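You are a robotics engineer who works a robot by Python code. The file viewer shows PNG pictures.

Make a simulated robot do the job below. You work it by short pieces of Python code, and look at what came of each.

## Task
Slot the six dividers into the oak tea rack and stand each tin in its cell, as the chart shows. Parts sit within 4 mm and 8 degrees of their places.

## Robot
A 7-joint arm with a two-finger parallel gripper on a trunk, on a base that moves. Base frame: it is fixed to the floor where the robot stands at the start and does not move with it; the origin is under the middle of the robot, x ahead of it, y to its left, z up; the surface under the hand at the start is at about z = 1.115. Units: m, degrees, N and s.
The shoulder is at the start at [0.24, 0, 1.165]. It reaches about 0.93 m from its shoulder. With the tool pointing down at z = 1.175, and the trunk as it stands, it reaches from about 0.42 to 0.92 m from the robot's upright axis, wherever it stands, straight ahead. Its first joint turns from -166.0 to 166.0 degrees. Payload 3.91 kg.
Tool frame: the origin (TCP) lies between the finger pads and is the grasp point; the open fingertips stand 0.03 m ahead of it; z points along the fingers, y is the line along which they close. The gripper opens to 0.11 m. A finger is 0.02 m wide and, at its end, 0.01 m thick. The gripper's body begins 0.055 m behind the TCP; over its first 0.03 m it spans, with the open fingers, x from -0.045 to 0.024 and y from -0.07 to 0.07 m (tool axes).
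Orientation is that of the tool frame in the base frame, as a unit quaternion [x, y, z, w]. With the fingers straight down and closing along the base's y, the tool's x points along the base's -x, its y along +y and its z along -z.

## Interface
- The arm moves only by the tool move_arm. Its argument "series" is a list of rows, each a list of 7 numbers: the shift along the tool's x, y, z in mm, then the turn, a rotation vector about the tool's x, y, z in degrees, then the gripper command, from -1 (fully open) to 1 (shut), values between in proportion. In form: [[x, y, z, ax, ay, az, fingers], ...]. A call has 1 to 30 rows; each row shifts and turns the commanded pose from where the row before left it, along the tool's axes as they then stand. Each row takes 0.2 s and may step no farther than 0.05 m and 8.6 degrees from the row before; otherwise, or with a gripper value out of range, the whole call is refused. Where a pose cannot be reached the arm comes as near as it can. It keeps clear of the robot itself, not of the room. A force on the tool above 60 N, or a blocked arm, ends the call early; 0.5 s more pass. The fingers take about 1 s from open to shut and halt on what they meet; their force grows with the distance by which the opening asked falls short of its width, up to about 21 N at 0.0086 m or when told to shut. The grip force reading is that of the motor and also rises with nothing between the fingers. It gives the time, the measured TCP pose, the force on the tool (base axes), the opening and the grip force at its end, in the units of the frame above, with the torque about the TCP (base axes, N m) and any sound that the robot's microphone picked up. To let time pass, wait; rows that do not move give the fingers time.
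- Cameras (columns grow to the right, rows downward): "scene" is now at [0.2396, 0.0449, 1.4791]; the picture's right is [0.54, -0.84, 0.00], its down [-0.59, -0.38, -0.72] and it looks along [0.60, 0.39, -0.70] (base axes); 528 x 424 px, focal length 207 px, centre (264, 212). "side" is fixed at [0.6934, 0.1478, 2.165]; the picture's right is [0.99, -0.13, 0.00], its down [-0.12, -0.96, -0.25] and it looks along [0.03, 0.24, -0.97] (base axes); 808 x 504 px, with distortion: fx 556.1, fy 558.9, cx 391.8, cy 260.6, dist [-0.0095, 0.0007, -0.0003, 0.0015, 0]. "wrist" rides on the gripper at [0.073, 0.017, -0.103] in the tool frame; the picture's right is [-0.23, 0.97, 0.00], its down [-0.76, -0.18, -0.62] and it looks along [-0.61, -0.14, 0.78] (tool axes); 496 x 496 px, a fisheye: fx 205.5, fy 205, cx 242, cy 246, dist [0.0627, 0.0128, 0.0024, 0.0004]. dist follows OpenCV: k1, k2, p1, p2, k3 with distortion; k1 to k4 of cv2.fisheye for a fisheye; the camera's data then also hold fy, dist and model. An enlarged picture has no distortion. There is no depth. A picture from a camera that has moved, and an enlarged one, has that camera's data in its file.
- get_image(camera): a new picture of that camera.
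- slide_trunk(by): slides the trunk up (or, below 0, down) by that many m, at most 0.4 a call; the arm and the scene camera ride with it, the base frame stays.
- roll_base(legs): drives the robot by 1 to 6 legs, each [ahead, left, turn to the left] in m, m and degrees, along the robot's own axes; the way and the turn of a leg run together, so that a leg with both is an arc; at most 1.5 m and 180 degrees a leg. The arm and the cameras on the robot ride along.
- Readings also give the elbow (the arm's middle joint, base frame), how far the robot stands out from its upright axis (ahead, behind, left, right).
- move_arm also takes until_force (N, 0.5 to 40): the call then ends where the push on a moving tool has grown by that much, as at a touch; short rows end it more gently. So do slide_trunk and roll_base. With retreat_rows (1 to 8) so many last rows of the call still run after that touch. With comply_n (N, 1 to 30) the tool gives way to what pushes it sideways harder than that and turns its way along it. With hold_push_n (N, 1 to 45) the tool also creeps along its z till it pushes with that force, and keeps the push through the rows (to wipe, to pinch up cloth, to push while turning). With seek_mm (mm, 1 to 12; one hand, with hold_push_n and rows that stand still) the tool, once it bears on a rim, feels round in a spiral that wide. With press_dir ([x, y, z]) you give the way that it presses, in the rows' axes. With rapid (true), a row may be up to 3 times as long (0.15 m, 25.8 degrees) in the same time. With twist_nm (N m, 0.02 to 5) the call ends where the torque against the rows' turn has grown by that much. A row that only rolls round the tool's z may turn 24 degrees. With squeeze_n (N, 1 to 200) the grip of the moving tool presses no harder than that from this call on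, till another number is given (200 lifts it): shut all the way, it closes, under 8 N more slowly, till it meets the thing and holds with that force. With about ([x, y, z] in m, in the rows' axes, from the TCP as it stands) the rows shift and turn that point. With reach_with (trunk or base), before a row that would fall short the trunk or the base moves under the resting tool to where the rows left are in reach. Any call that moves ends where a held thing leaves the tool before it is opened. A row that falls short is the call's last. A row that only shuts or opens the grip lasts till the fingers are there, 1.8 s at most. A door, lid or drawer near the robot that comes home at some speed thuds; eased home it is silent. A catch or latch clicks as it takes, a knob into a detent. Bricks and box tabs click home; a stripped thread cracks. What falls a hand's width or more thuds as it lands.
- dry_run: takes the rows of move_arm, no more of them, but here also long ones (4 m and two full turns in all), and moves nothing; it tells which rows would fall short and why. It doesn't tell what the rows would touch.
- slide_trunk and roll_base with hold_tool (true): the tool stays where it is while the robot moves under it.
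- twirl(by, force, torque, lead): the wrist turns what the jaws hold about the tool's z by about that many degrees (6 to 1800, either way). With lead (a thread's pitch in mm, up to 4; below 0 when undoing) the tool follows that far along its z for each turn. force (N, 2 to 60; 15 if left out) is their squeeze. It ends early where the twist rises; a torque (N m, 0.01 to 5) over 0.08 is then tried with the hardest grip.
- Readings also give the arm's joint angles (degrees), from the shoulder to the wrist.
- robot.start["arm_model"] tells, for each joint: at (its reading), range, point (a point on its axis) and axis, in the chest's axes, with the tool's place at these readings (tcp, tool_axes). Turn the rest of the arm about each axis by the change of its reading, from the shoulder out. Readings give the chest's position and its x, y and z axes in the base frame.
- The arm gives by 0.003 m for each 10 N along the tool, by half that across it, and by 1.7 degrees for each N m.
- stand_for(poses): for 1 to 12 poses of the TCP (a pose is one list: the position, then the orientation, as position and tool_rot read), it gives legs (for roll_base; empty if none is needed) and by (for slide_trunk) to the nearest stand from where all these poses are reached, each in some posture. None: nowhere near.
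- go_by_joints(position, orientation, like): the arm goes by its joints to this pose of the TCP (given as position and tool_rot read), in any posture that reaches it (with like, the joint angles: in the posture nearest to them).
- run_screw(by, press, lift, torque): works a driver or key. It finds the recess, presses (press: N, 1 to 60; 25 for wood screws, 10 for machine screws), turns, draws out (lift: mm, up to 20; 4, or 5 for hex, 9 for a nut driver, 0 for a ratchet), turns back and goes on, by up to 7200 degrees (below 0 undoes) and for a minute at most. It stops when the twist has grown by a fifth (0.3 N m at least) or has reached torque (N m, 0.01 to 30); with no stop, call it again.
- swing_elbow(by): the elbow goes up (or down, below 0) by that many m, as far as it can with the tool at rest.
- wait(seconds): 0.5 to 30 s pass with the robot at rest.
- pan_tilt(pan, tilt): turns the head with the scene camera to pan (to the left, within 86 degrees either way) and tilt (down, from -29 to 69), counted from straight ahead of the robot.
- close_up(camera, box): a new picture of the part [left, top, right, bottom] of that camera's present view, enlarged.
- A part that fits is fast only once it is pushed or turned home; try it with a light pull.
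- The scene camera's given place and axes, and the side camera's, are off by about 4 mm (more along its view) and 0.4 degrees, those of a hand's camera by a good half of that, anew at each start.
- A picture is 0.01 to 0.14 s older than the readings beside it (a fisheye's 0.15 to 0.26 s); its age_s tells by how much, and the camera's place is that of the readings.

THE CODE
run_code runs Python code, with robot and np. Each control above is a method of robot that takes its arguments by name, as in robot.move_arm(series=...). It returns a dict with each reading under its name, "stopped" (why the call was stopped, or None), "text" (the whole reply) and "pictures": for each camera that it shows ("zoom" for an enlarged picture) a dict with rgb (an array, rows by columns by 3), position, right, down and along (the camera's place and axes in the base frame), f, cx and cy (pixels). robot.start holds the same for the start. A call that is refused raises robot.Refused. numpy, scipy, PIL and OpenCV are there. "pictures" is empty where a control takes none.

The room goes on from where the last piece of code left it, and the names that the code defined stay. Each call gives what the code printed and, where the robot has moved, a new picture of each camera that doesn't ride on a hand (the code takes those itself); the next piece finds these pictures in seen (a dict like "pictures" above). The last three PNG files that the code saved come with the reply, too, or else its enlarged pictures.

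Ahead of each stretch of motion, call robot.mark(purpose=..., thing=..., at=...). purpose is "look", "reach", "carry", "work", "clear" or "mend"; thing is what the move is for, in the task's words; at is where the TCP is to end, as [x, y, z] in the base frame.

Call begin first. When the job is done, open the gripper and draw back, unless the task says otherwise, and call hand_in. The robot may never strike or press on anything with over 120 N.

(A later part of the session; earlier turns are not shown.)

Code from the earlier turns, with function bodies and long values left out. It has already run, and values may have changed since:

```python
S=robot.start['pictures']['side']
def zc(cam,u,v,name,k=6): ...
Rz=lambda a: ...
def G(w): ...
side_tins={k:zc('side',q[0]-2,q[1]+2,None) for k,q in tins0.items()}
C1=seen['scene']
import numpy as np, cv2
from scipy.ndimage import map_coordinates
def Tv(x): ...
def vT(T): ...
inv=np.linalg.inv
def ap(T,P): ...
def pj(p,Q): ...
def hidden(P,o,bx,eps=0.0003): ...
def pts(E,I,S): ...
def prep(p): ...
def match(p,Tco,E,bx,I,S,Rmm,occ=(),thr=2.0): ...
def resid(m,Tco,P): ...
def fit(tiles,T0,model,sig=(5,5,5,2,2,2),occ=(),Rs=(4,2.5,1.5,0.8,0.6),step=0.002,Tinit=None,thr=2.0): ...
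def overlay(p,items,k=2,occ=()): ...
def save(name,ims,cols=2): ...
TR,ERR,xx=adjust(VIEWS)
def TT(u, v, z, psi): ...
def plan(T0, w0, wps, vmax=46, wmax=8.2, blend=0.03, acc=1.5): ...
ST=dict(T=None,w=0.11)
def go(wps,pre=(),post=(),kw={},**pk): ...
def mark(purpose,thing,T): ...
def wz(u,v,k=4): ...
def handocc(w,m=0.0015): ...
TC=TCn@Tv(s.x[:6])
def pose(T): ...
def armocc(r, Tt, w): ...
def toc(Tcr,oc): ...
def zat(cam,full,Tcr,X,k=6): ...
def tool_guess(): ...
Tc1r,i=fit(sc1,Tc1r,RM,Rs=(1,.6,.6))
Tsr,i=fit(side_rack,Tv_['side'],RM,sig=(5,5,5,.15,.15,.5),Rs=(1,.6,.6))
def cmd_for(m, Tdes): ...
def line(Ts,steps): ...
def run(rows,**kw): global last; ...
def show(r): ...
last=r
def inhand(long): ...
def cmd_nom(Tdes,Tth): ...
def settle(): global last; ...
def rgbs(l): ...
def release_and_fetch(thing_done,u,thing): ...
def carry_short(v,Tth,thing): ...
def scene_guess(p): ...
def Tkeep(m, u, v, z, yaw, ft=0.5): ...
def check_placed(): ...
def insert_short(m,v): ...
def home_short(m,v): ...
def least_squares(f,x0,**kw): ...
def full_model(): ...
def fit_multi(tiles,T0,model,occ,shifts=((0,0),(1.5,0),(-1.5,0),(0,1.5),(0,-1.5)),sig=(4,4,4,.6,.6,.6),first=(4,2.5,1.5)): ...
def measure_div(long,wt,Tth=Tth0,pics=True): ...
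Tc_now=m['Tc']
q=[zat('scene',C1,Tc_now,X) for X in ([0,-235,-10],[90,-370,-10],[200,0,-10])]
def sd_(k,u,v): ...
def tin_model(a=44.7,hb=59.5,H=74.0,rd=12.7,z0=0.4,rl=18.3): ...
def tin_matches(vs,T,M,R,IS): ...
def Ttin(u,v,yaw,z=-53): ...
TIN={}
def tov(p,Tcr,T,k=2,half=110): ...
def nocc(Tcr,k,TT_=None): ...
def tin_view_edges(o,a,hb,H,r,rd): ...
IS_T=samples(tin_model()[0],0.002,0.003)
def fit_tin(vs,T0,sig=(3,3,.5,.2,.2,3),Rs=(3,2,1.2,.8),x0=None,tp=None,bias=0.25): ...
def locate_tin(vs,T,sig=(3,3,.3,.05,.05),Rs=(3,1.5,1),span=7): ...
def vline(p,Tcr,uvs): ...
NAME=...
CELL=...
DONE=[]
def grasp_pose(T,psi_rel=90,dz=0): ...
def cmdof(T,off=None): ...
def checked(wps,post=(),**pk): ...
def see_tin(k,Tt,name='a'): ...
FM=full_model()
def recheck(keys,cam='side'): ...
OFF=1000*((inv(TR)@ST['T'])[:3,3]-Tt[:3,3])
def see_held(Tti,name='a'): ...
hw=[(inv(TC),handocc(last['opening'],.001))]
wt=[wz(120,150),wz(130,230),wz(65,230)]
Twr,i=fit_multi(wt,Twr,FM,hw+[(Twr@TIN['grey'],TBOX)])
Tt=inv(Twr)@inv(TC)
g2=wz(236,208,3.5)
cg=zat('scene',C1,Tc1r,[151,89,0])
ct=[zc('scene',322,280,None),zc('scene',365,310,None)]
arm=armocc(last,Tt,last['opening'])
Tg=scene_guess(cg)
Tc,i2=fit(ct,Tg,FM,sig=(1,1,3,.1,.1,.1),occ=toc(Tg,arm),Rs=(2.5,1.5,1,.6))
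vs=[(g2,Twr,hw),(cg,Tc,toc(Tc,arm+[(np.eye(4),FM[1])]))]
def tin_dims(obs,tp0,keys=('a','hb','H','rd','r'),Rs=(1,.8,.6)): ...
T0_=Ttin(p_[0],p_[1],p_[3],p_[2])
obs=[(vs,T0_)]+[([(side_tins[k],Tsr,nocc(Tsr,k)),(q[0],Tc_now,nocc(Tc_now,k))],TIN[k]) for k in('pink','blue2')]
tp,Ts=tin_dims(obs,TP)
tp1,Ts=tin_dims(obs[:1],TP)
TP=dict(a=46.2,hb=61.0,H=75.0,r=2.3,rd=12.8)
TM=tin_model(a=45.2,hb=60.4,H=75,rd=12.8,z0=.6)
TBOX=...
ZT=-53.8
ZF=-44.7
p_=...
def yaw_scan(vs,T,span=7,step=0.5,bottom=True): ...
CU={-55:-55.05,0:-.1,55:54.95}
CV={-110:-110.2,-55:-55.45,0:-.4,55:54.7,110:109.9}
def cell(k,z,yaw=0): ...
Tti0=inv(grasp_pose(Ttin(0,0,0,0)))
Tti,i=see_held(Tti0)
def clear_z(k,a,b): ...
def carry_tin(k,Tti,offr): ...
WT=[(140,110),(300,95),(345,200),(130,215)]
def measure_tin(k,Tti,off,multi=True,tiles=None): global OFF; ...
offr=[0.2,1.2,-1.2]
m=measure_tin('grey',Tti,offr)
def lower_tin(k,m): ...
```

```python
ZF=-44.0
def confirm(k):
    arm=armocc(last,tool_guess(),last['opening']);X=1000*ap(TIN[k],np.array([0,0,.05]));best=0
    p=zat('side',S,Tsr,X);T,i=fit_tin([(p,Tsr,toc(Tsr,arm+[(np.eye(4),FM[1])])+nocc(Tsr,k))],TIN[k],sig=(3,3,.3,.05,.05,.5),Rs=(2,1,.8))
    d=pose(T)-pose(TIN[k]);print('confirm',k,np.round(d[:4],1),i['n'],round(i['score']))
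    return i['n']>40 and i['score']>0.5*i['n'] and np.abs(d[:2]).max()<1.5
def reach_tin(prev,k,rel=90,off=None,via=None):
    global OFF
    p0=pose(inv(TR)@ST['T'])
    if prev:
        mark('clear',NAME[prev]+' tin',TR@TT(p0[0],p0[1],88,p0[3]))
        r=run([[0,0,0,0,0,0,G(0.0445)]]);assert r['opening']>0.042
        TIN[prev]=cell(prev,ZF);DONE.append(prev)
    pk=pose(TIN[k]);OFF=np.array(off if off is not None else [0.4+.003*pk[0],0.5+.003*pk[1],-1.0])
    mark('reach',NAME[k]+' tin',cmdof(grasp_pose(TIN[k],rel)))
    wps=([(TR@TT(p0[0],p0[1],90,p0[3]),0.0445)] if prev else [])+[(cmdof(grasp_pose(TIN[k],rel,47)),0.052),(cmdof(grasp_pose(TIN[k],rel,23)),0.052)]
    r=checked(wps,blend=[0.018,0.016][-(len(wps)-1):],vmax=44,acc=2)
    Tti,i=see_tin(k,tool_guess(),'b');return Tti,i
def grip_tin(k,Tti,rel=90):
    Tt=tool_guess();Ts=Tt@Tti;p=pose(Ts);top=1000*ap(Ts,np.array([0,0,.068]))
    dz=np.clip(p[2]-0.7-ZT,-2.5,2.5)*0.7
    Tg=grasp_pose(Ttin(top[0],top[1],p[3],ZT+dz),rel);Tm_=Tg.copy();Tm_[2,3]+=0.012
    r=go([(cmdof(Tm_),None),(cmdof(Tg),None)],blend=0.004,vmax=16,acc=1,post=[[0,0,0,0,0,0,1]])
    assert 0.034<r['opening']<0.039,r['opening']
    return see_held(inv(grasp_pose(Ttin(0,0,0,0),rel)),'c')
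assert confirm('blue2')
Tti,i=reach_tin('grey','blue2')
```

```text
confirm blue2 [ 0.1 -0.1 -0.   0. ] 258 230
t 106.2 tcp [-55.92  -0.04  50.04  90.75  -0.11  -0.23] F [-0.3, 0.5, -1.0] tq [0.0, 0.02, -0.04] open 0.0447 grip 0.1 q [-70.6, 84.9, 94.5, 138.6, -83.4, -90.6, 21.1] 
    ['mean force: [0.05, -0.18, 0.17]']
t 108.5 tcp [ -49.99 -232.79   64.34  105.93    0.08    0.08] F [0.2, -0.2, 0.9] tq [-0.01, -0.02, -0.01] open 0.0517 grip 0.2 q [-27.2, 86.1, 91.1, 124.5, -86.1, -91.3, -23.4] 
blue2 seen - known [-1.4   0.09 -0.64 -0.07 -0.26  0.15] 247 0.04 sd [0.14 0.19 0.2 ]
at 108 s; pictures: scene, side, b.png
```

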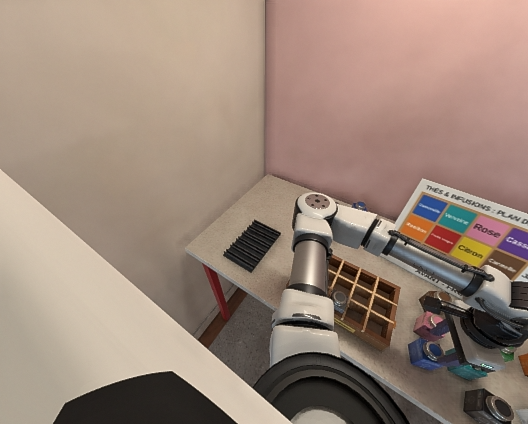

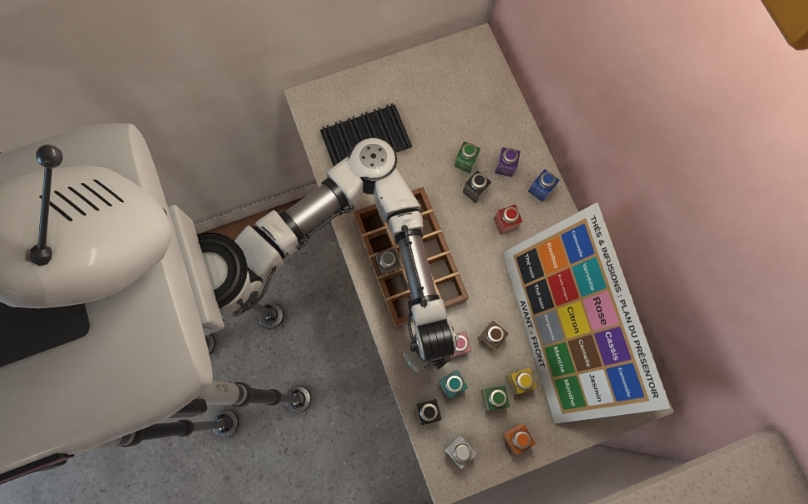

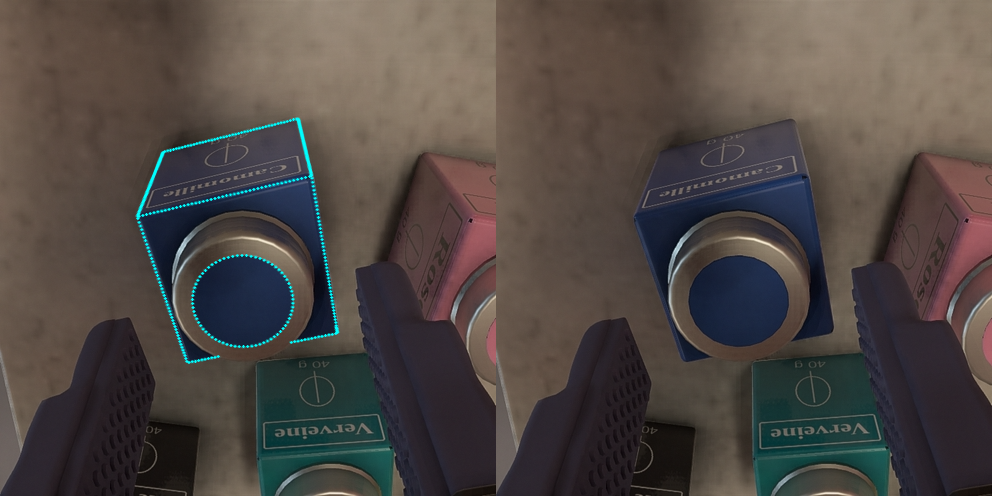

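```python
def place_tin(k,Tti,offr=None,tiles=None):
    offr=offr or [-0.3+.006*CELL[k][0],0.9+.003*CELL[k][1],-1.5]
    r=carry_tin(k,Tti,offr);assert not r['stopped'] and 0.034<r['opening']<0.039
    m=measure_tin(k,Tti,offr,tiles=tiles);p=pose(m['Td'])
    assert abs(p[0]-CELL[k][0])<4 and abs(p[1]-CELL[k][1])<4 and 3<p[2]<12,p
    zz=lower_tin(k,m);return m,zz
Tti,i=grip_tin('blue2',Tti)
m,zz=place_tin('blue2',Tti)
```

```text
t 110.5 tcp [ -51.12 -233.65   40.34  105.93    0.08    0.08] F [-0.5, -0.1, -0.3] tq [0.02, -0.03, 0.01] open 0.0364 grip 21.0 q [-27.2, 84.4, 94.6, 124.4, -82.7, -89.4, -23.4] 
in hand [ 0.02  0.06 -0.1   0.15  0.18 -0.23] 214 0.04 sd [0.17 0.24 0.17 0.14 0.13 0.  ]
t 112.7 tcp [  55.01 -109.43  101.44   90.5     0.21   -0.27] F [-0.2, -0.2, -0.9] tq [-0.02, -0.01, -0.01] open 0.0364 grip 20.9 q [-44.1, 86.3, 85.5, 116.0, -88.6, -95.4, 17.8] 
rack 1130 0.06 tool [  55.23 -108.41  103.63   90.5    -0.14   -0.26] cmd-seen [-0.6 -1.  -3.7 -0.3]
tin wrist [  54.97 -108.66    9.42    0.38    0.37    0.09] 215 0.04
tin all   [  54.83 -108.72    9.21    0.5     0.45    0.04] 301 0.08 scene 387 [-0.34  0.11  0.39]
t 115.7 tcp [  54.64 -112.33   51.44   89.77    0.05   -0.25] F [-0.4, 1.0, -0.4] tq [0.02, -0.02, 0.01] open 0.0364 grip 21.4 q [-44.2, 82.2, 90.6, 115.7, -82.6, -92.5, 18.7] STOP: stopped in row 11: the force on the tool changed by as much as was asked; t
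foot z by command -39.2
at 116 s; pictures: scene, side, c.png, a.png
```

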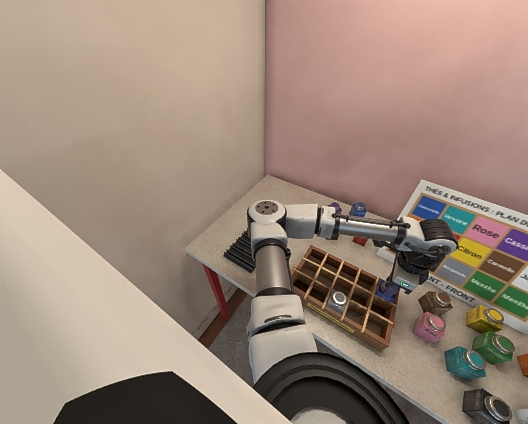

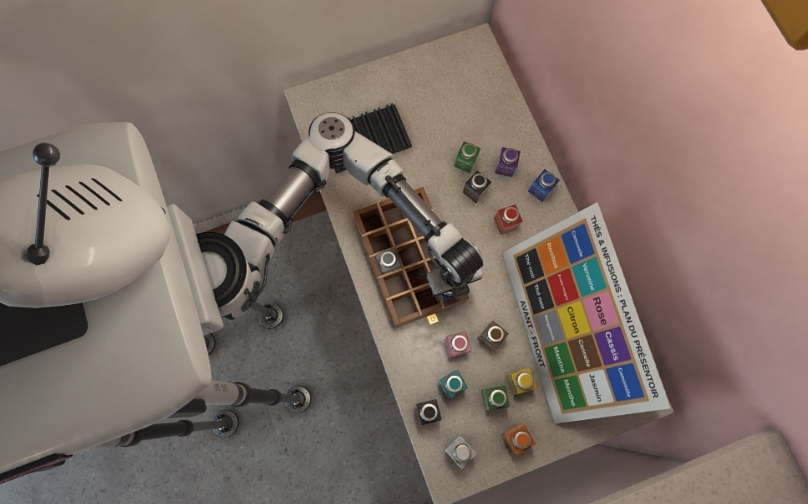

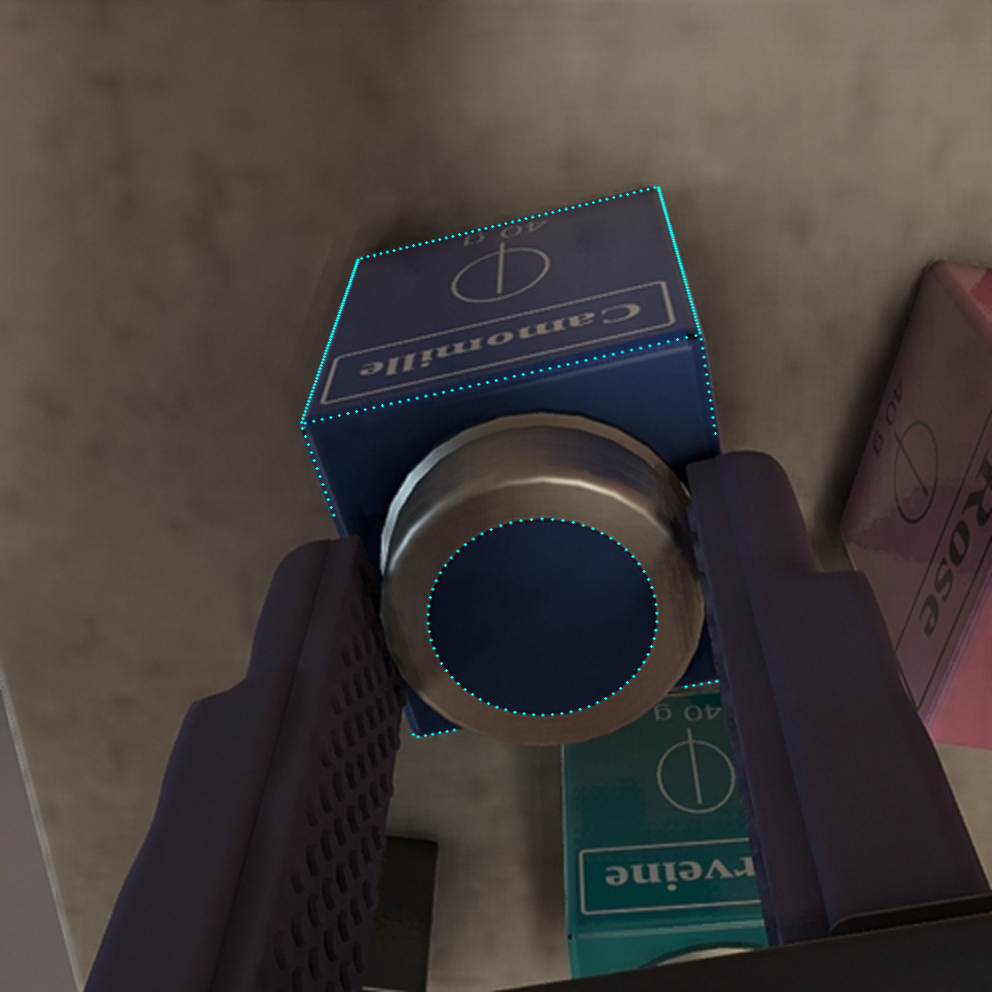

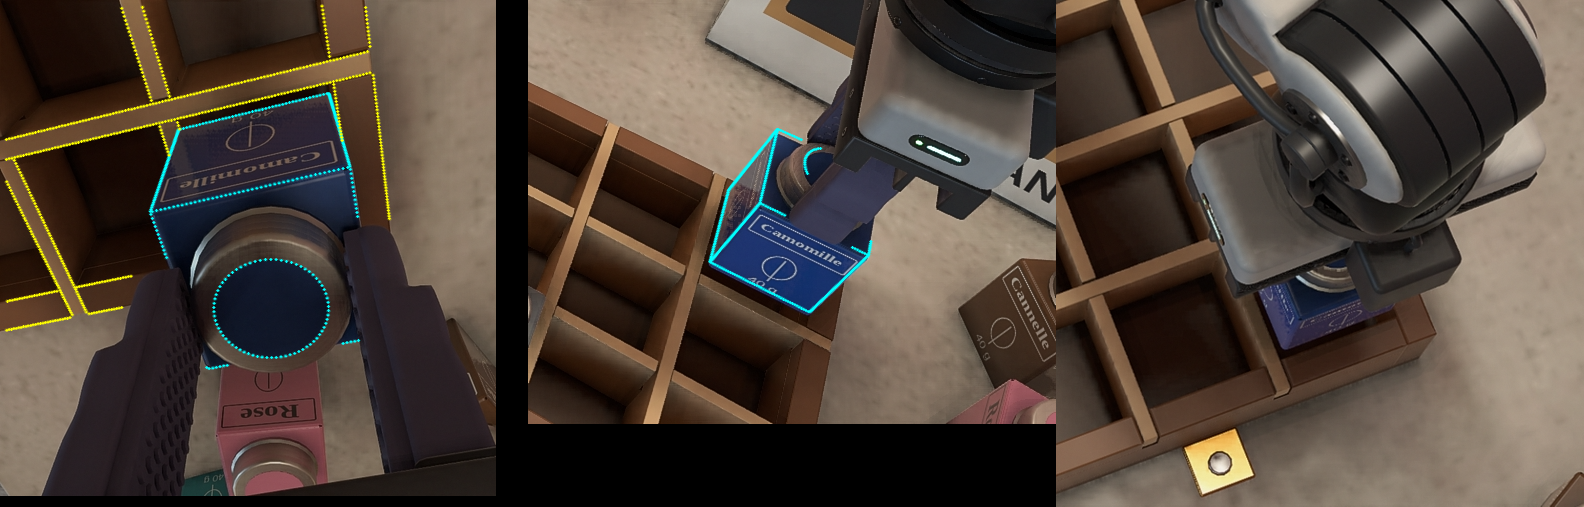

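```python
def seated(k,m):
    Tti=inv(m['Tt'])@m['Td'];m2=measure_tin(k,Tti,[OFF[0],OFF[1],-1.0],multi=False);p=pose(m2['Td'])
    ok=p[2]<ZF+2.5 and abs(p[0]-CELL[k][0])<2.5 and abs(p[1]-CELL[k][1])<2.5;print('seated',ok);return ok
assert seated('blue2',m)
assert confirm('white')
Tti,i=reach_tin('blue2','white')
```

```text
rack 941 0.05 tool [  55.29 -110.64   50.69   90.07   -0.12   -0.34] cmd-seen [-0.2 -0.2  0.8 -0.3]
tin wrist [  54.87 -110.92  -43.64    0.09    0.49    0.01] 174 0.03
seated True
confirm white [-0.   0.1  0.  -0.1] 255 190
t 117.2 tcp [  54.14 -112.72   50.24   89.77    0.05   -0.25] F [-0.2, -0.5, 0.0] tq [0.01, -0.01, -0.02] open 0.0443 grip 0.0 q [-44.2, 82.1, 90.7, 115.6, -82.5, -92.5, 18.7] 
    ['mean force: [-0.13, 0.16, -0.34]']
t 120.2 tcp [ -53.42 -458.93   60.54  111.42    0.17   -0.15] F [0.4, -0.6, -0.2] tq [-0.03, 0.0, 0.0] open 0.0569 grip 0.0 q [9.5, 83.4, 87.3, 90.5, -83.4, -92.8, -31.1] 
white seen - known [-3.28 -2.06  1.91 -0.09  0.06 -0.09] 247 0.06 sd [0.14 0.19 0.2 ]
at 120 s; pictures: scene, side, a.png, b.png
```

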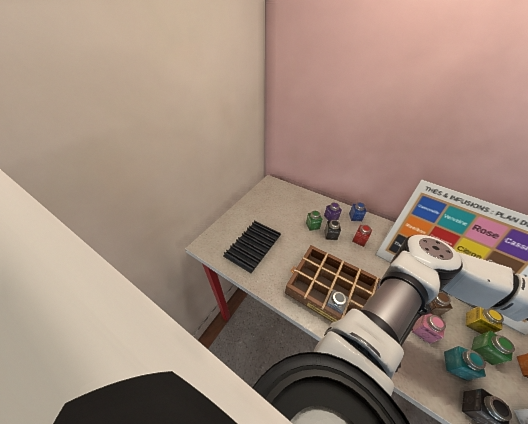

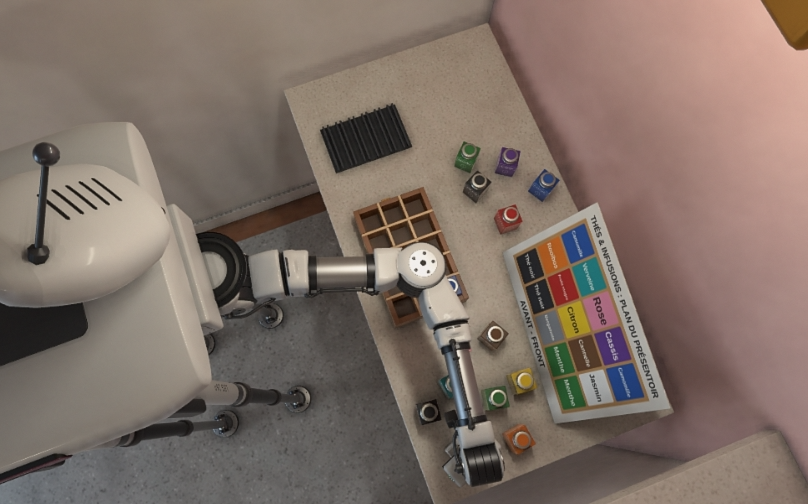

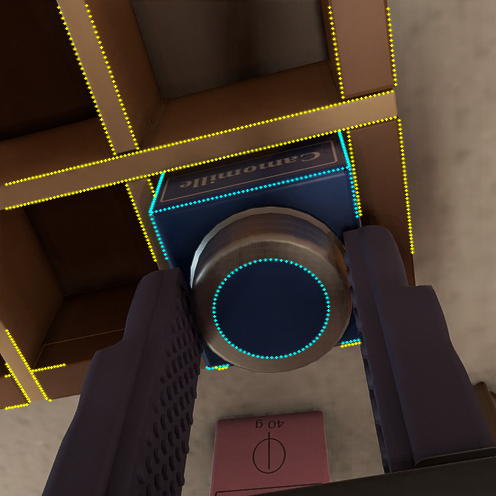

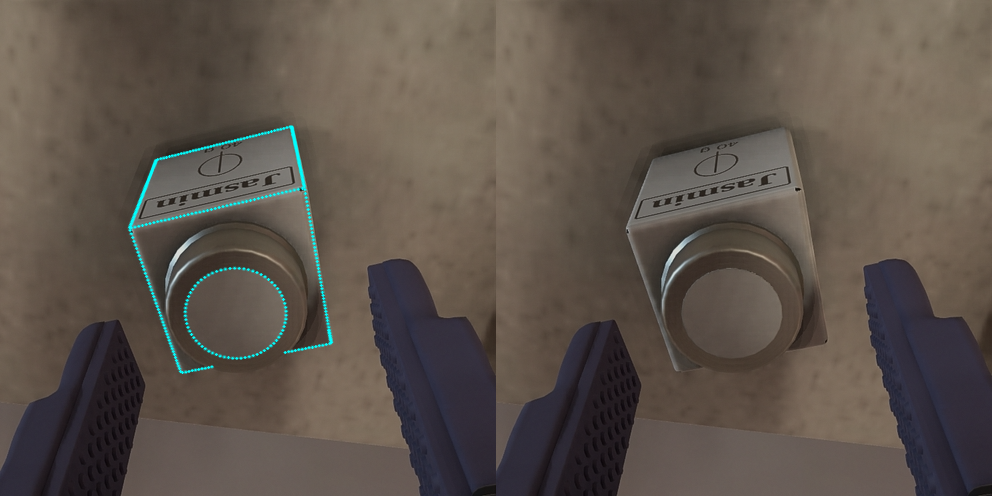

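```python
_plan=plan
def plan(T0,w0,wps,**kw):
    rows=_plan(T0,w0,wps,**kw);ws=[w0]+[w for _,w in wps if w is not None];lv=sorted({round(G(w),4) for w in ws})
    if len(lv)==2:   # change the opening in one step, once it has begun to change
        g0=round(G(w0),4);g1=[g for g in lv if g!=g0][0]
        for r_ in rows: r_[6]=g1 if abs(r_[6]-g0)>0.15*abs(g1-g0) else g0
    return rows
def grip_tin(k,Tti,rel=90):
    Tt=tool_guess();Ts=Tt@Tti;p=pose(Ts);top=1000*ap(Ts,np.array([0,0,.068]))
    dz=np.clip(p[2]-0.3-ZT,-3,3)*0.9
    Tg=grasp_pose(Ttin(top[0],top[1],p[3],ZT+dz),rel);Tm_=Tg.copy();Tm_[2,3]+=0.012
    r=go([(cmdof(Tm_),None),(cmdof(Tg),None)],blend=0.004,vmax=16,acc=1,post=[[0,0,0,0,0,0,1]])
    assert 0.034<r['opening']<0.039,r['opening']
    return see_held(inv(grasp_pose(Ttin(0,0,0,0),rel)),'c')
def see_held(Tti,name='a'):
    w=last['opening'];wt=[wz(236,208,3.5)];hw=[(inv(TC),handocc(w,0.001))];Tct=inv(TC)
    T,i=locate_tin([(p,Tct,hw) for p in wt],Tti,sig=(3,3,2,.5,.5),Rs=(3,2,1),span=4)
    print('in hand',np.round(vT(inv(Tti)@T),2),i['n'],round(i['med'],2));assert i['n']>120 and i['med']<.15;return T,i
def seated(k,m):
    Tti=inv(m['Tt'])@m['Td'];m2=measure_tin(k,Tti,[OFF[0],OFF[1],-1.0],multi=False);p=pose(m2['Td'])
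    ST['T'][2,3]+=(-1.0-OFF[2])/1000;OFF[2]=-1.0
    ok=p[2]<ZF+2.5 and abs(p[0]-CELL[k][0])<2.5 and abs(p[1]-CELL[k][1])<2.5;print('seated',ok);return ok
Tti,i=grip_tin('white',Tti)
m,zz=place_tin('white',Tti,offr=[-0.3,0.0,-0.5])
assert seated('white',m)
```

```text
t 122.3 tcp [ -56.48 -461.5    40.24  111.42    0.17   -0.15] F [-0.2, -0.3, -0.4] tq [0.01, 0.0, 0.0] open 0.0366 grip 21.2 q [9.9, 81.6, 88.6, 90.1, -81.5, -91.4, -31.2] 
in hand [ 0.07  0.99  0.61  0.13  0.12 -0.39] 204 0.06
t 125.6 tcp [  -0.21 -113.28   99.14   90.5     0.11   -0.5 ] F [0.6, 0.5, -0.2] tq [0.0, -0.01, 0.04] open 0.0366 grip 20.7 q [-47.1, 88.2, 86.8, 126.1, -90.4, -93.2, 10.5] 
rack 988 0.07 tool [   1.16 -111.17   99.83   90.6    -0.16   -0.49] cmd-seen [-1.8  0.2  0.4 -0.2]
tin wrist [   0.82 -110.96    5.59    0.24    0.32    0.02] 215 0.08
tin all   [   0.46 -111.23    5.08    0.16    0.55   -0.  ] 334 0.14 scene 423 [-0.14  0.05  0.07]
t 128.5 tcp [  -0.38 -111.39   48.84   90.5     0.11   -0.5 ] F [-0.2, 0.3, 0.8] tq [0.02, 0.01, 0.02] open 0.0366 grip 21.2 q [-47.6, 84.3, 93.0, 126.1, -83.6, -90.5, 10.8] STOP: stopped in row 11: the force on the tool changed by as much as was asked; t
foot z by command -46.3
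rack 821 0.06 tool [  -0.34 -110.34   50.46   90.64   -0.08   -0.5 ] cmd-seen [-0.6  0.7 -1.6 -0.4]
tin wrist [  -0.77 -109.93  -43.84    0.19    0.42   -0.22] 171 0.07
seated True
at 129 s; pictures: scene, side, a.png
```

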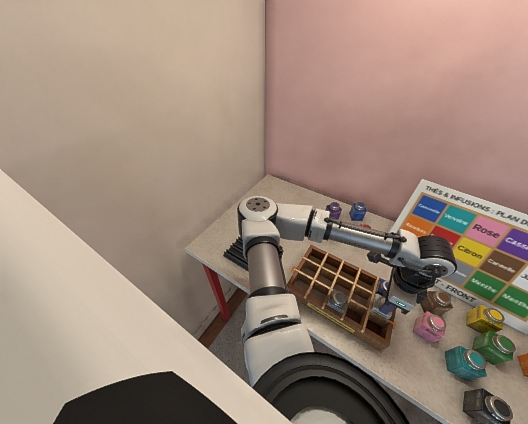

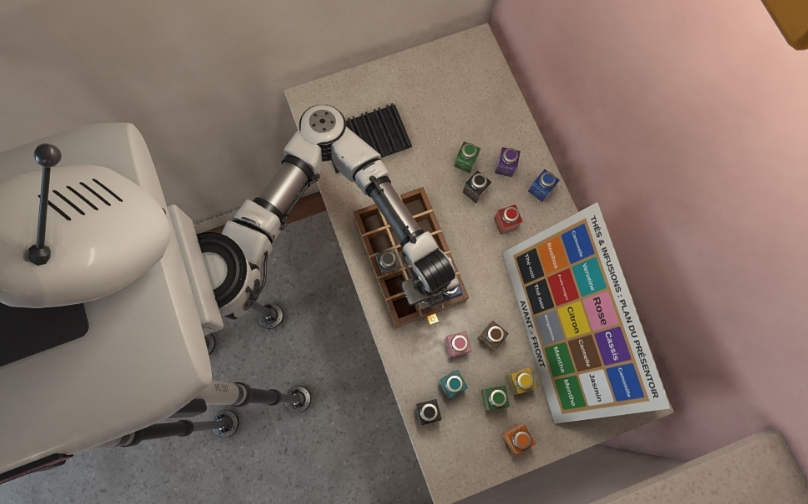

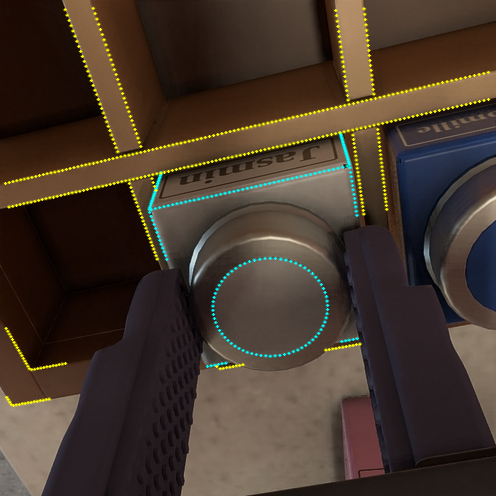

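```python
def offs(k):
    p=pose(TIN[k]);return [0.4+.003*p[0]+.0055*p[1],0.5+.005*p[1]-.003*p[0],-1.0]
def do_tin(prev,k,rel=90,tiles=None):
    assert confirm(k),'tin not confirmed'
    Tti,i=reach_tin(prev,k,rel,offs(k))
    d=pose(tool_guess()@Tti)-pose(TIN[k]);assert i['n']>150 and i['med']<.15 and np.abs(d[:2]).max()<6,'tin not where expected'
    Tti,i=grip_tin(k,Tti,rel)
    m,zz=place_tin(k,Tti,offr=[-0.7+.006*CELL[k][0],0.6+.005*CELL[k][1],-1.0],tiles=tiles)
    assert seated(k,m),'not seated'
    return m
m=do_tin('white','green2')
```

```text
confirm green2 [0.  0.  0.  0.1] 258 226
t 130.0 tcp [  -1.91 -111.75   51.94   90.5     0.11   -0.5 ] F [0.3, 0.8, 0.4] tq [0.01, 0.02, 0.0] open 0.0448 grip 0.0 q [-47.5, 84.5, 92.7, 126.2, -83.9, -90.6, 10.8] 
    ['mean force: [0.01, 0.14, 0.22]']
t 132.5 tcp [  59.58 -380.07   63.74   78.96   -0.28    0.23] F [0.3, 0.2, 0.0] tq [-0.01, 0.0, -0.02] open 0.0525 grip 0.0 q [-2.0, 86.3, 89.4, 85.6, -86.5, -90.5, 17.7] 
green2 seen - known [ 2.37  0.19 -1.41 -0.1  -0.35  0.04] 245 0.03 sd [0.14 0.19 0.19]
t 134.2 tcp [  64.68 -380.64   40.24   78.96   -0.16    0.03] F [1.4, 0.7, 0.6] tq [-0.01, -0.04, -0.01] open 0.0364 grip 20.7 q [-1.9, 84.1, 90.6, 84.7, -84.5, -88.9, 18.3] 
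in hand [ 0.14 -0.31  0.36  0.17  0.12 -0.01] 214 0.03
t 137.3 tcp [ -56.43 -112.16  102.14   90.09    0.14   -0.18] F [-0.4, 0.6, -0.2] tq [0.01, -0.01, 0.02] open 0.0364 grip 20.9 q [-49.0, 85.6, 85.2, 136.0, -90.3, -96.4, 3.2] 
rack 823 0.08 tool [ -54.89 -110.95  102.71   90.1    -0.12   -0.25] cmd-seen [-1.5  1.4 -2.8 -0.1]
tin wrist [ -55.07 -111.77    8.71   -0.02    0.3     0.11] 215 0.03
tin all   [ -55.7  -112.27    7.65   -0.15    0.64    0.01] 330 0.14 scene 283 [ 0.25 -0.01 -0.51]
t 140.3 tcp [ -55.72 -110.89   50.74   90.41    0.07   -0.09] F [-0.2, 0.9, -1.5] tq [0.01, -0.01, -0.03] open 0.0364 grip 20.7 q [-50.0, 82.4, 93.6, 135.7, -82.0, -92.8, 3.9] STOP: stopped in row 11: the force on the tool changed by as much as was asked; t
foot z by command -41.5
rack 685 0.06 tool [ -54.3  -109.36   51.07   90.62    0.01   -0.23] cmd-seen [-1.3  1.9 -0.3 -0.5]
tin wrist [ -54.59 -110.16  -43.01    0.37    0.41    0.06] 172 0.02
seated True
at 140 s; pictures: scene, side, b.png, a.png
```

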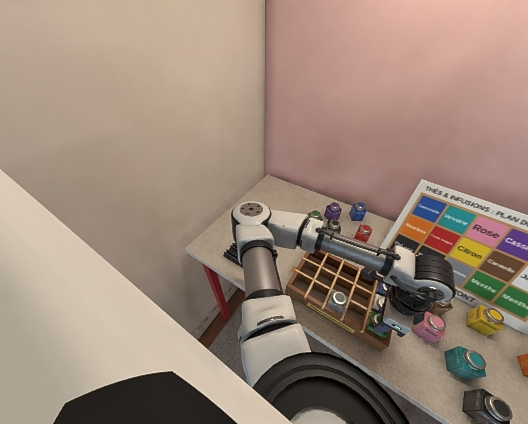

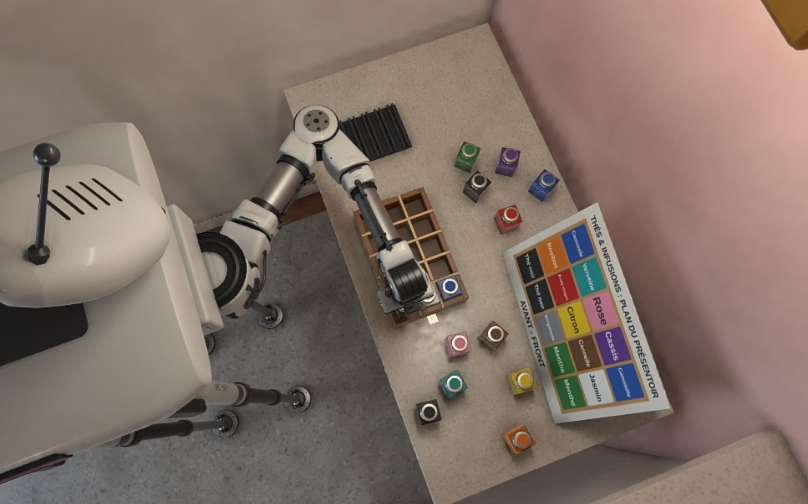

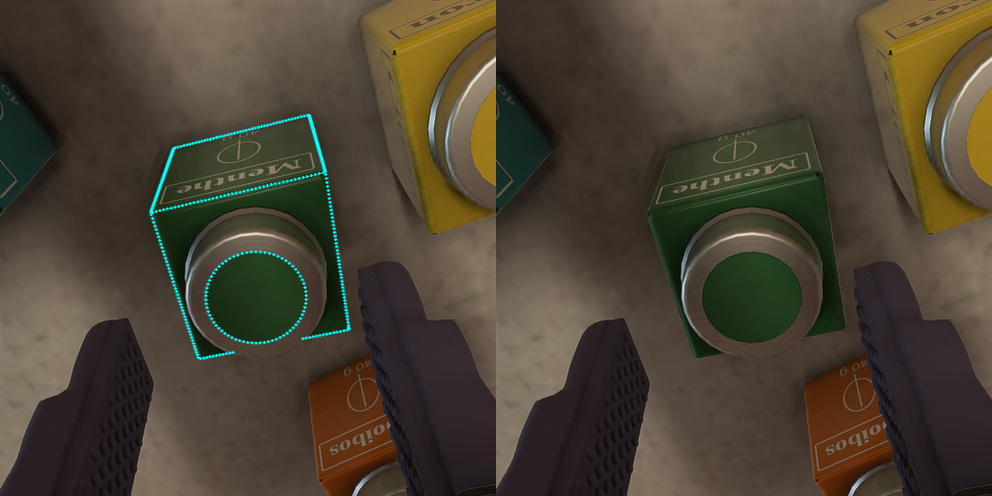

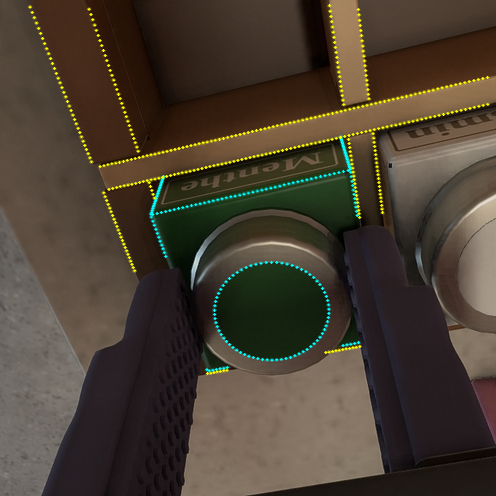

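```python
def offs(k):
    p=pose(TIN[k]);return [0.4+.003*p[0]+.002*p[1],0.5+.005*p[1]-.003*p[0],-1.5]
m=do_tin('green2','brown')
```

```text
confirm brown [-0.   0.1 -0.   0.1] 256 213
t 141.8 tcp [ -55.73 -110.48   50.24   90.41    0.07   -0.09] F [-0.7, 0.0, 0.5] tq [-0.03, -0.01, 0.0] open 0.0444 grip 0.1 q [-50.1, 82.4, 93.6, 135.7, -81.9, -92.8, 3.9] 
    ['mean force: [-0.13, -0.03, -0.35]']
t 143.9 tcp [ 111.6  -250.09   62.34  119.31   -0.34    0.11] F [-0.2, -0.3, 0.5] tq [0.03, -0.01, 0.0] open 0.0525 grip 0.0 q [-19.9, 83.5, 87.6, 93.0, -83.9, -92.9, -12.2] 
brown seen - known [ 0.63  0.37 -0.14 -0.47 -0.18  0.1 ] 247 0.04 sd [0.14 0.19 0.2 ]
t 145.6 tcp [ 111.68 -248.47   38.64  118.95   -0.09    0.07] F [-0.2, -0.4, -0.7] tq [0.03, -0.03, -0.01] open 0.0368 grip 20.8 q [-20.0, 82.4, 89.9, 92.8, -82.6, -90.7, -11.6] 
in hand [-0.18 -0.02  1.24 -0.11  0.34  0.06] 215 0.03
t 148.3 tcp [ -2.97 -57.38 100.54  90.09   0.48  -0.06] F [0.5, 0.2, -0.5] tq [-0.01, 0.01, -0.01] open 0.0368 grip 21.5 q [-56.1, 87.0, 86.0, 128.8, -89.7, -94.9, 17.3] 
rack 1048 0.07 tool [ -0.73 -56.4   99.91  90.16   0.15  -0.04] cmd-seen [-0.4  1.1 -0.9 -0.2]
tin wrist [ -0.15 -56.33   7.09   0.56  -0.24   0.14] 214 0.03
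tin all   [ -0.26 -56.66   6.79   0.43  -0.18   0.25] 313 0.07 scene 449 [-0.12  0.11  0.17]
t 151.2 tcp [ -1.9  -56.3   49.84  89.68   0.34   0.12] F [0.0, 0.2, 1.1] tq [-0.03, -0.02, -0.01] open 0.0368 grip 21.1 q [-56.6, 83.6, 93.0, 128.4, -82.7, -91.5, 18.6] STOP: stopped in row 11: the force on the tool changed by as much as was asked; t
foot z by command -42.4
rack 922 0.06 tool [ -0.27 -55.56  49.4   89.71   0.2   -0.07] cmd-seen [-0.6  1.6  0.5 -0.2]
tin wrist [  0.08 -55.88 -43.59  -0.01  -0.03   0.31] 173 0.03
seated True
at 151 s; pictures: scene, side, b.png, a.png
```

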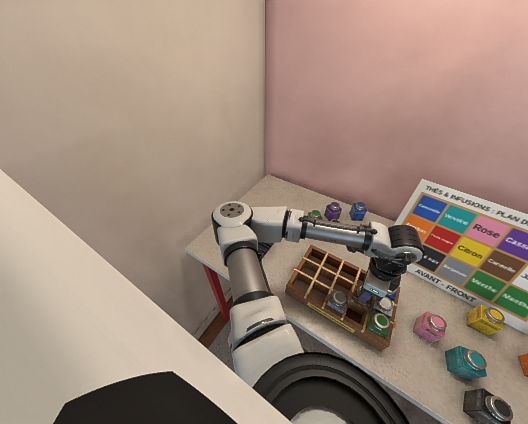

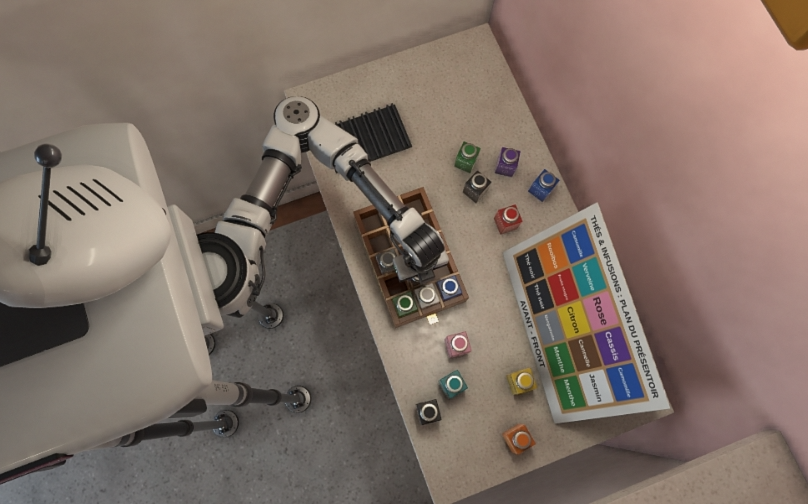

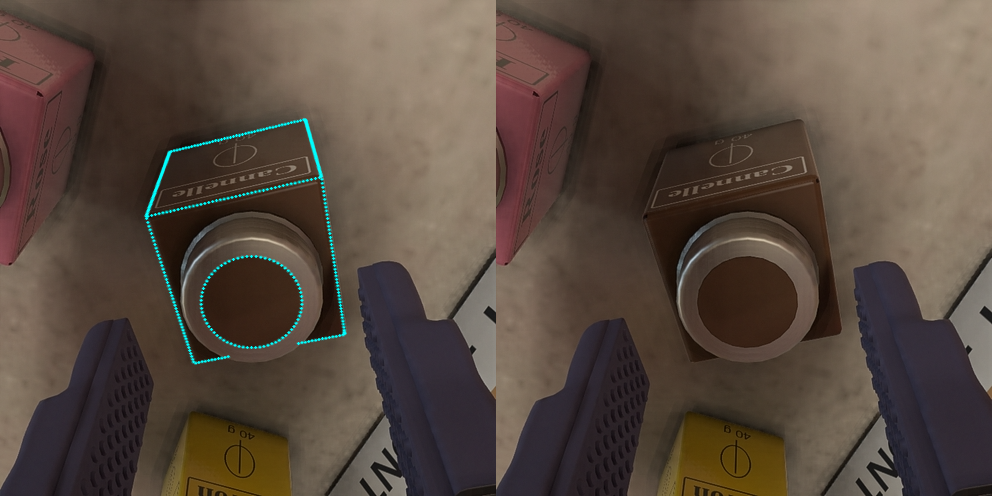

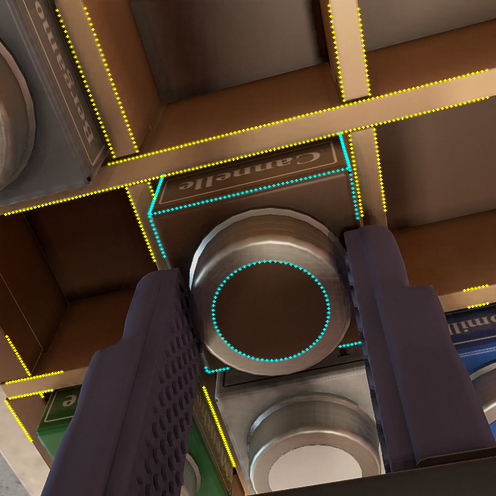

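```python
m=do_tin('brown','yellow')
```

```text
confirm yellow [ 0.   0.3 -0.   0.1] 258 213
t 152.9 tcp [ -1.33 -56.53  49.64  89.68   0.34   0.12] F [0.1, -0.4, -0.6] tq [0.0, -0.03, -0.01] open 0.0451 grip 0.1 q [-56.6, 83.7, 92.8, 128.4, -82.9, -91.6, 18.6] 
    ['mean force: [0.31, -0.26, 0.26]']
t 155.4 tcp [ 133.05 -367.14   63.74   86.51    0.05   -0.25] F [0.1, -0.6, 0.3] tq [-0.01, -0.02, 0.0] open 0.052 grip 0.0 q [-0.3, 85.7, 87.6, 71.8, -85.3, -90.8, 22.1] 
yellow seen - known [ 0.7   0.57 -6.18 -0.04 -0.12 -0.18] 248 0.07 sd [0.14 0.2  0.21]
t 157.0 tcp [ 133.82 -366.91   38.14   86.51    0.11   -0.34] F [0.3, 0.2, 0.2] tq [-0.05, -0.02, -0.01] open 0.0369 grip 20.8 q [-0.3, 83.5, 88.6, 71.3, -83.4, -89.0, 22.4] 
in hand [ 0.03  0.72  2.07  0.42  0.22 -0.02] 214 0.04
t 160.4 tcp [-1.86 -1.16 99.94 89.77  0.45 -0.38] F [-0.2, -0.2, -0.7] tq [0.01, 0.0, -0.02] open 0.0369 grip 20.8 q [-65.2, 86.8, 86.5, 129.4, -89.6, -94.2, 26.1] 
rack 1089 0.06 tool [ -1.62  -1.4  100.34  89.96   0.07  -0.52] cmd-seen [ 0.4  1.6 -2.1  0.1]
tin wrist [-1.71 -1.48  8.17 -0.14  0.27  0.09] 214 0.04
tin all   [-1.69 -1.69  7.94 -0.17  0.24  0.14] 303 0.15 scene 488 [ 0.08 -0.01 -0.19]
t 163.4 tcp [ 0.06 -1.3  47.84 90.34  0.36 -0.45] F [1.2, -0.7, -0.5] tq [0.01, 0.01, -0.03] open 0.0369 grip 21.4 q [-65.5, 83.6, 93.6, 128.7, -82.7, -90.6, 26.3] STOP: stopped in row 11: the force on the tool changed by as much as was asked; t
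foot z by command -42.4
rack 994 0.07 tool [ 0.73 -1.1  49.01 90.48  0.24 -0.5 ] cmd-seen [-0.2  2.6 -1.2 -0.3]
tin wrist [  0.65  -1.35 -43.24   0.24   0.32   0.15] 176 0.04
seated True
at 163 s; pictures: scene, side, b.png, a.png
```

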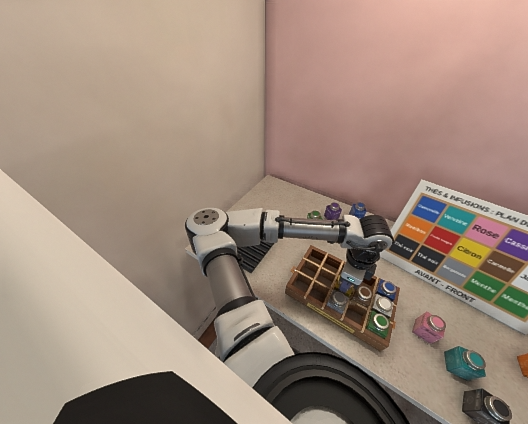

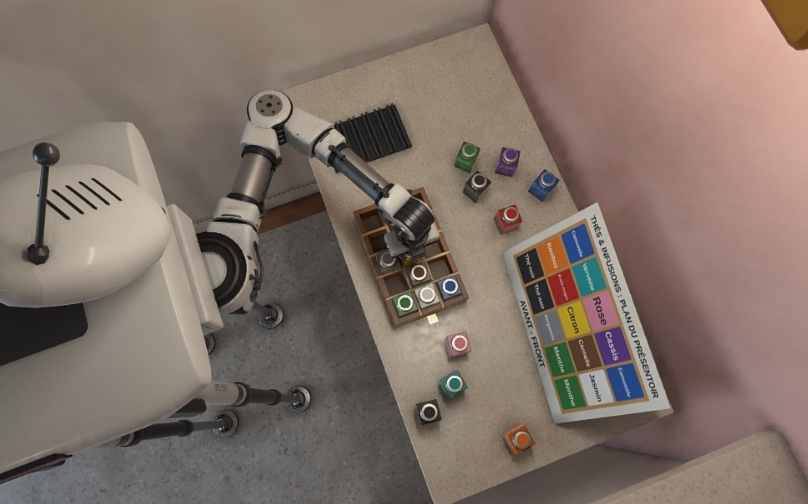

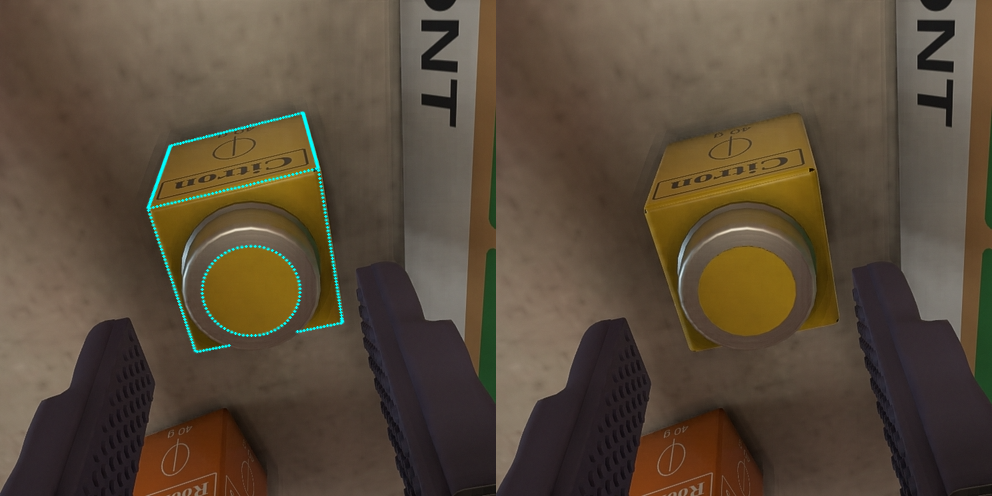

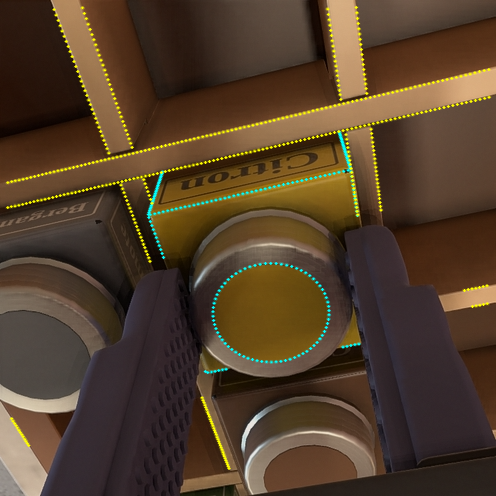

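```python
def grip_tin(k,Tti,rel=90):
    Tt=tool_guess();Ts=Tt@Tti;p=pose(Ts);top=1000*ap(Ts,np.array([0,0,.068]))
    dz=np.clip(p[2]-0.3-ZT,-1.0,2.5)*0.8
    Tg=grasp_pose(Ttin(top[0],top[1],p[3],ZT+dz),rel);Tm_=Tg.copy();Tm_[2,3]+=0.012
    r=go([(cmdof(Tm_),None),(cmdof(Tg),None)],blend=0.004,vmax=16,acc=1,post=[[0,0,0,0,0,0,1]])
    assert 0.034<r['opening']<0.039,r['opening']
    return see_held(inv(grasp_pose(Ttin(0,0,0,0),rel)),'c')
m=do_tin('yellow','pink')
```

```text
confirm pink [ 0.1 -0.   0.   0. ] 258 219
t 165.1 tcp [ 0.34 -1.88 49.34 90.34  0.36 -0.45] F [0.6, 0.7, 1.2] tq [-0.01, 0.01, 0.0] open 0.045 grip 0.0 q [-65.5, 83.6, 93.7, 128.7, -82.6, -90.6, 26.3] 
    ['mean force: [-0.11, -0.04, -0.15]']
t 167.3 tcp [  28.36 -241.12   61.74   83.75    0.16   -0.03] F [-0.1, 0.0, -0.2] tq [0.03, 0.01, -0.02] open 0.0521 grip 0.0 q [-25.1, 84.8, 90.4, 110.9, -84.9, -91.6, 10.5] 
pink seen - known [ 0.14  1.76  0.17 -0.1   0.1   0.31] 248 0.11 sd [0.14 0.21 0.25]
t 169.2 tcp [  28.41 -238.26   38.74   83.75    0.25    0.04] F [0.4, -0.8, -0.1] tq [0.03, -0.01, 0.04] open 0.0368 grip 21.2 q [-25.5, 83.0, 92.5, 110.7, -82.4, -90.2, 11.0] 
in hand [-0.09 -0.83  1.76 -0.19  0.38 -0.06] 213 0.04
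t 172.0 tcp [53.47 -0.84 97.14 90.09  0.27  0.21] F [-0.1, 1.3, -1.1] tq [0.01, -0.02, 0.02] open 0.0368 grip 20.9 q [-59.4, 84.9, 85.3, 118.6, -87.4, -96.7, 31.1] 
rack 947 0.06 tool [ 54.53  -0.44 100.04  90.21   0.02   0.19] cmd-seen [-0.5  1.2 -1.5 -0.1]
tin wrist [54.29 -1.1   6.57 -0.01  0.38 -0.5 ] 213 0.1
tin all   [54.36 -1.08  6.4   0.02  0.29 -0.59] 309 0.13 scene 433 [-0.11  0.    0.09]
t 175.0 tcp [55.02 -0.79 50.04 90.09  0.27  0.21] F [-0.4, 0.7, -1.1] tq [0.04, 0.03, -0.02] open 0.0368 grip 21.0 q [-59.8, 81.6, 90.9, 118.3, -81.9, -93.4, 31.6] STOP: stopped in row 11: the force on the tool changed by as much as was asked; t
foot z by command -42.1
rack 942 0.09 tool [55.29 -0.28 50.04 90.23  0.11  0.16] cmd-seen [-0.3  1.7  0.  -0.2]
tin wrist [ 55.07  -0.97 -43.63   0.01   0.36  -0.59] 174 0.05
seated True
at 175 s; pictures: scene, side, b.png, a.png
```

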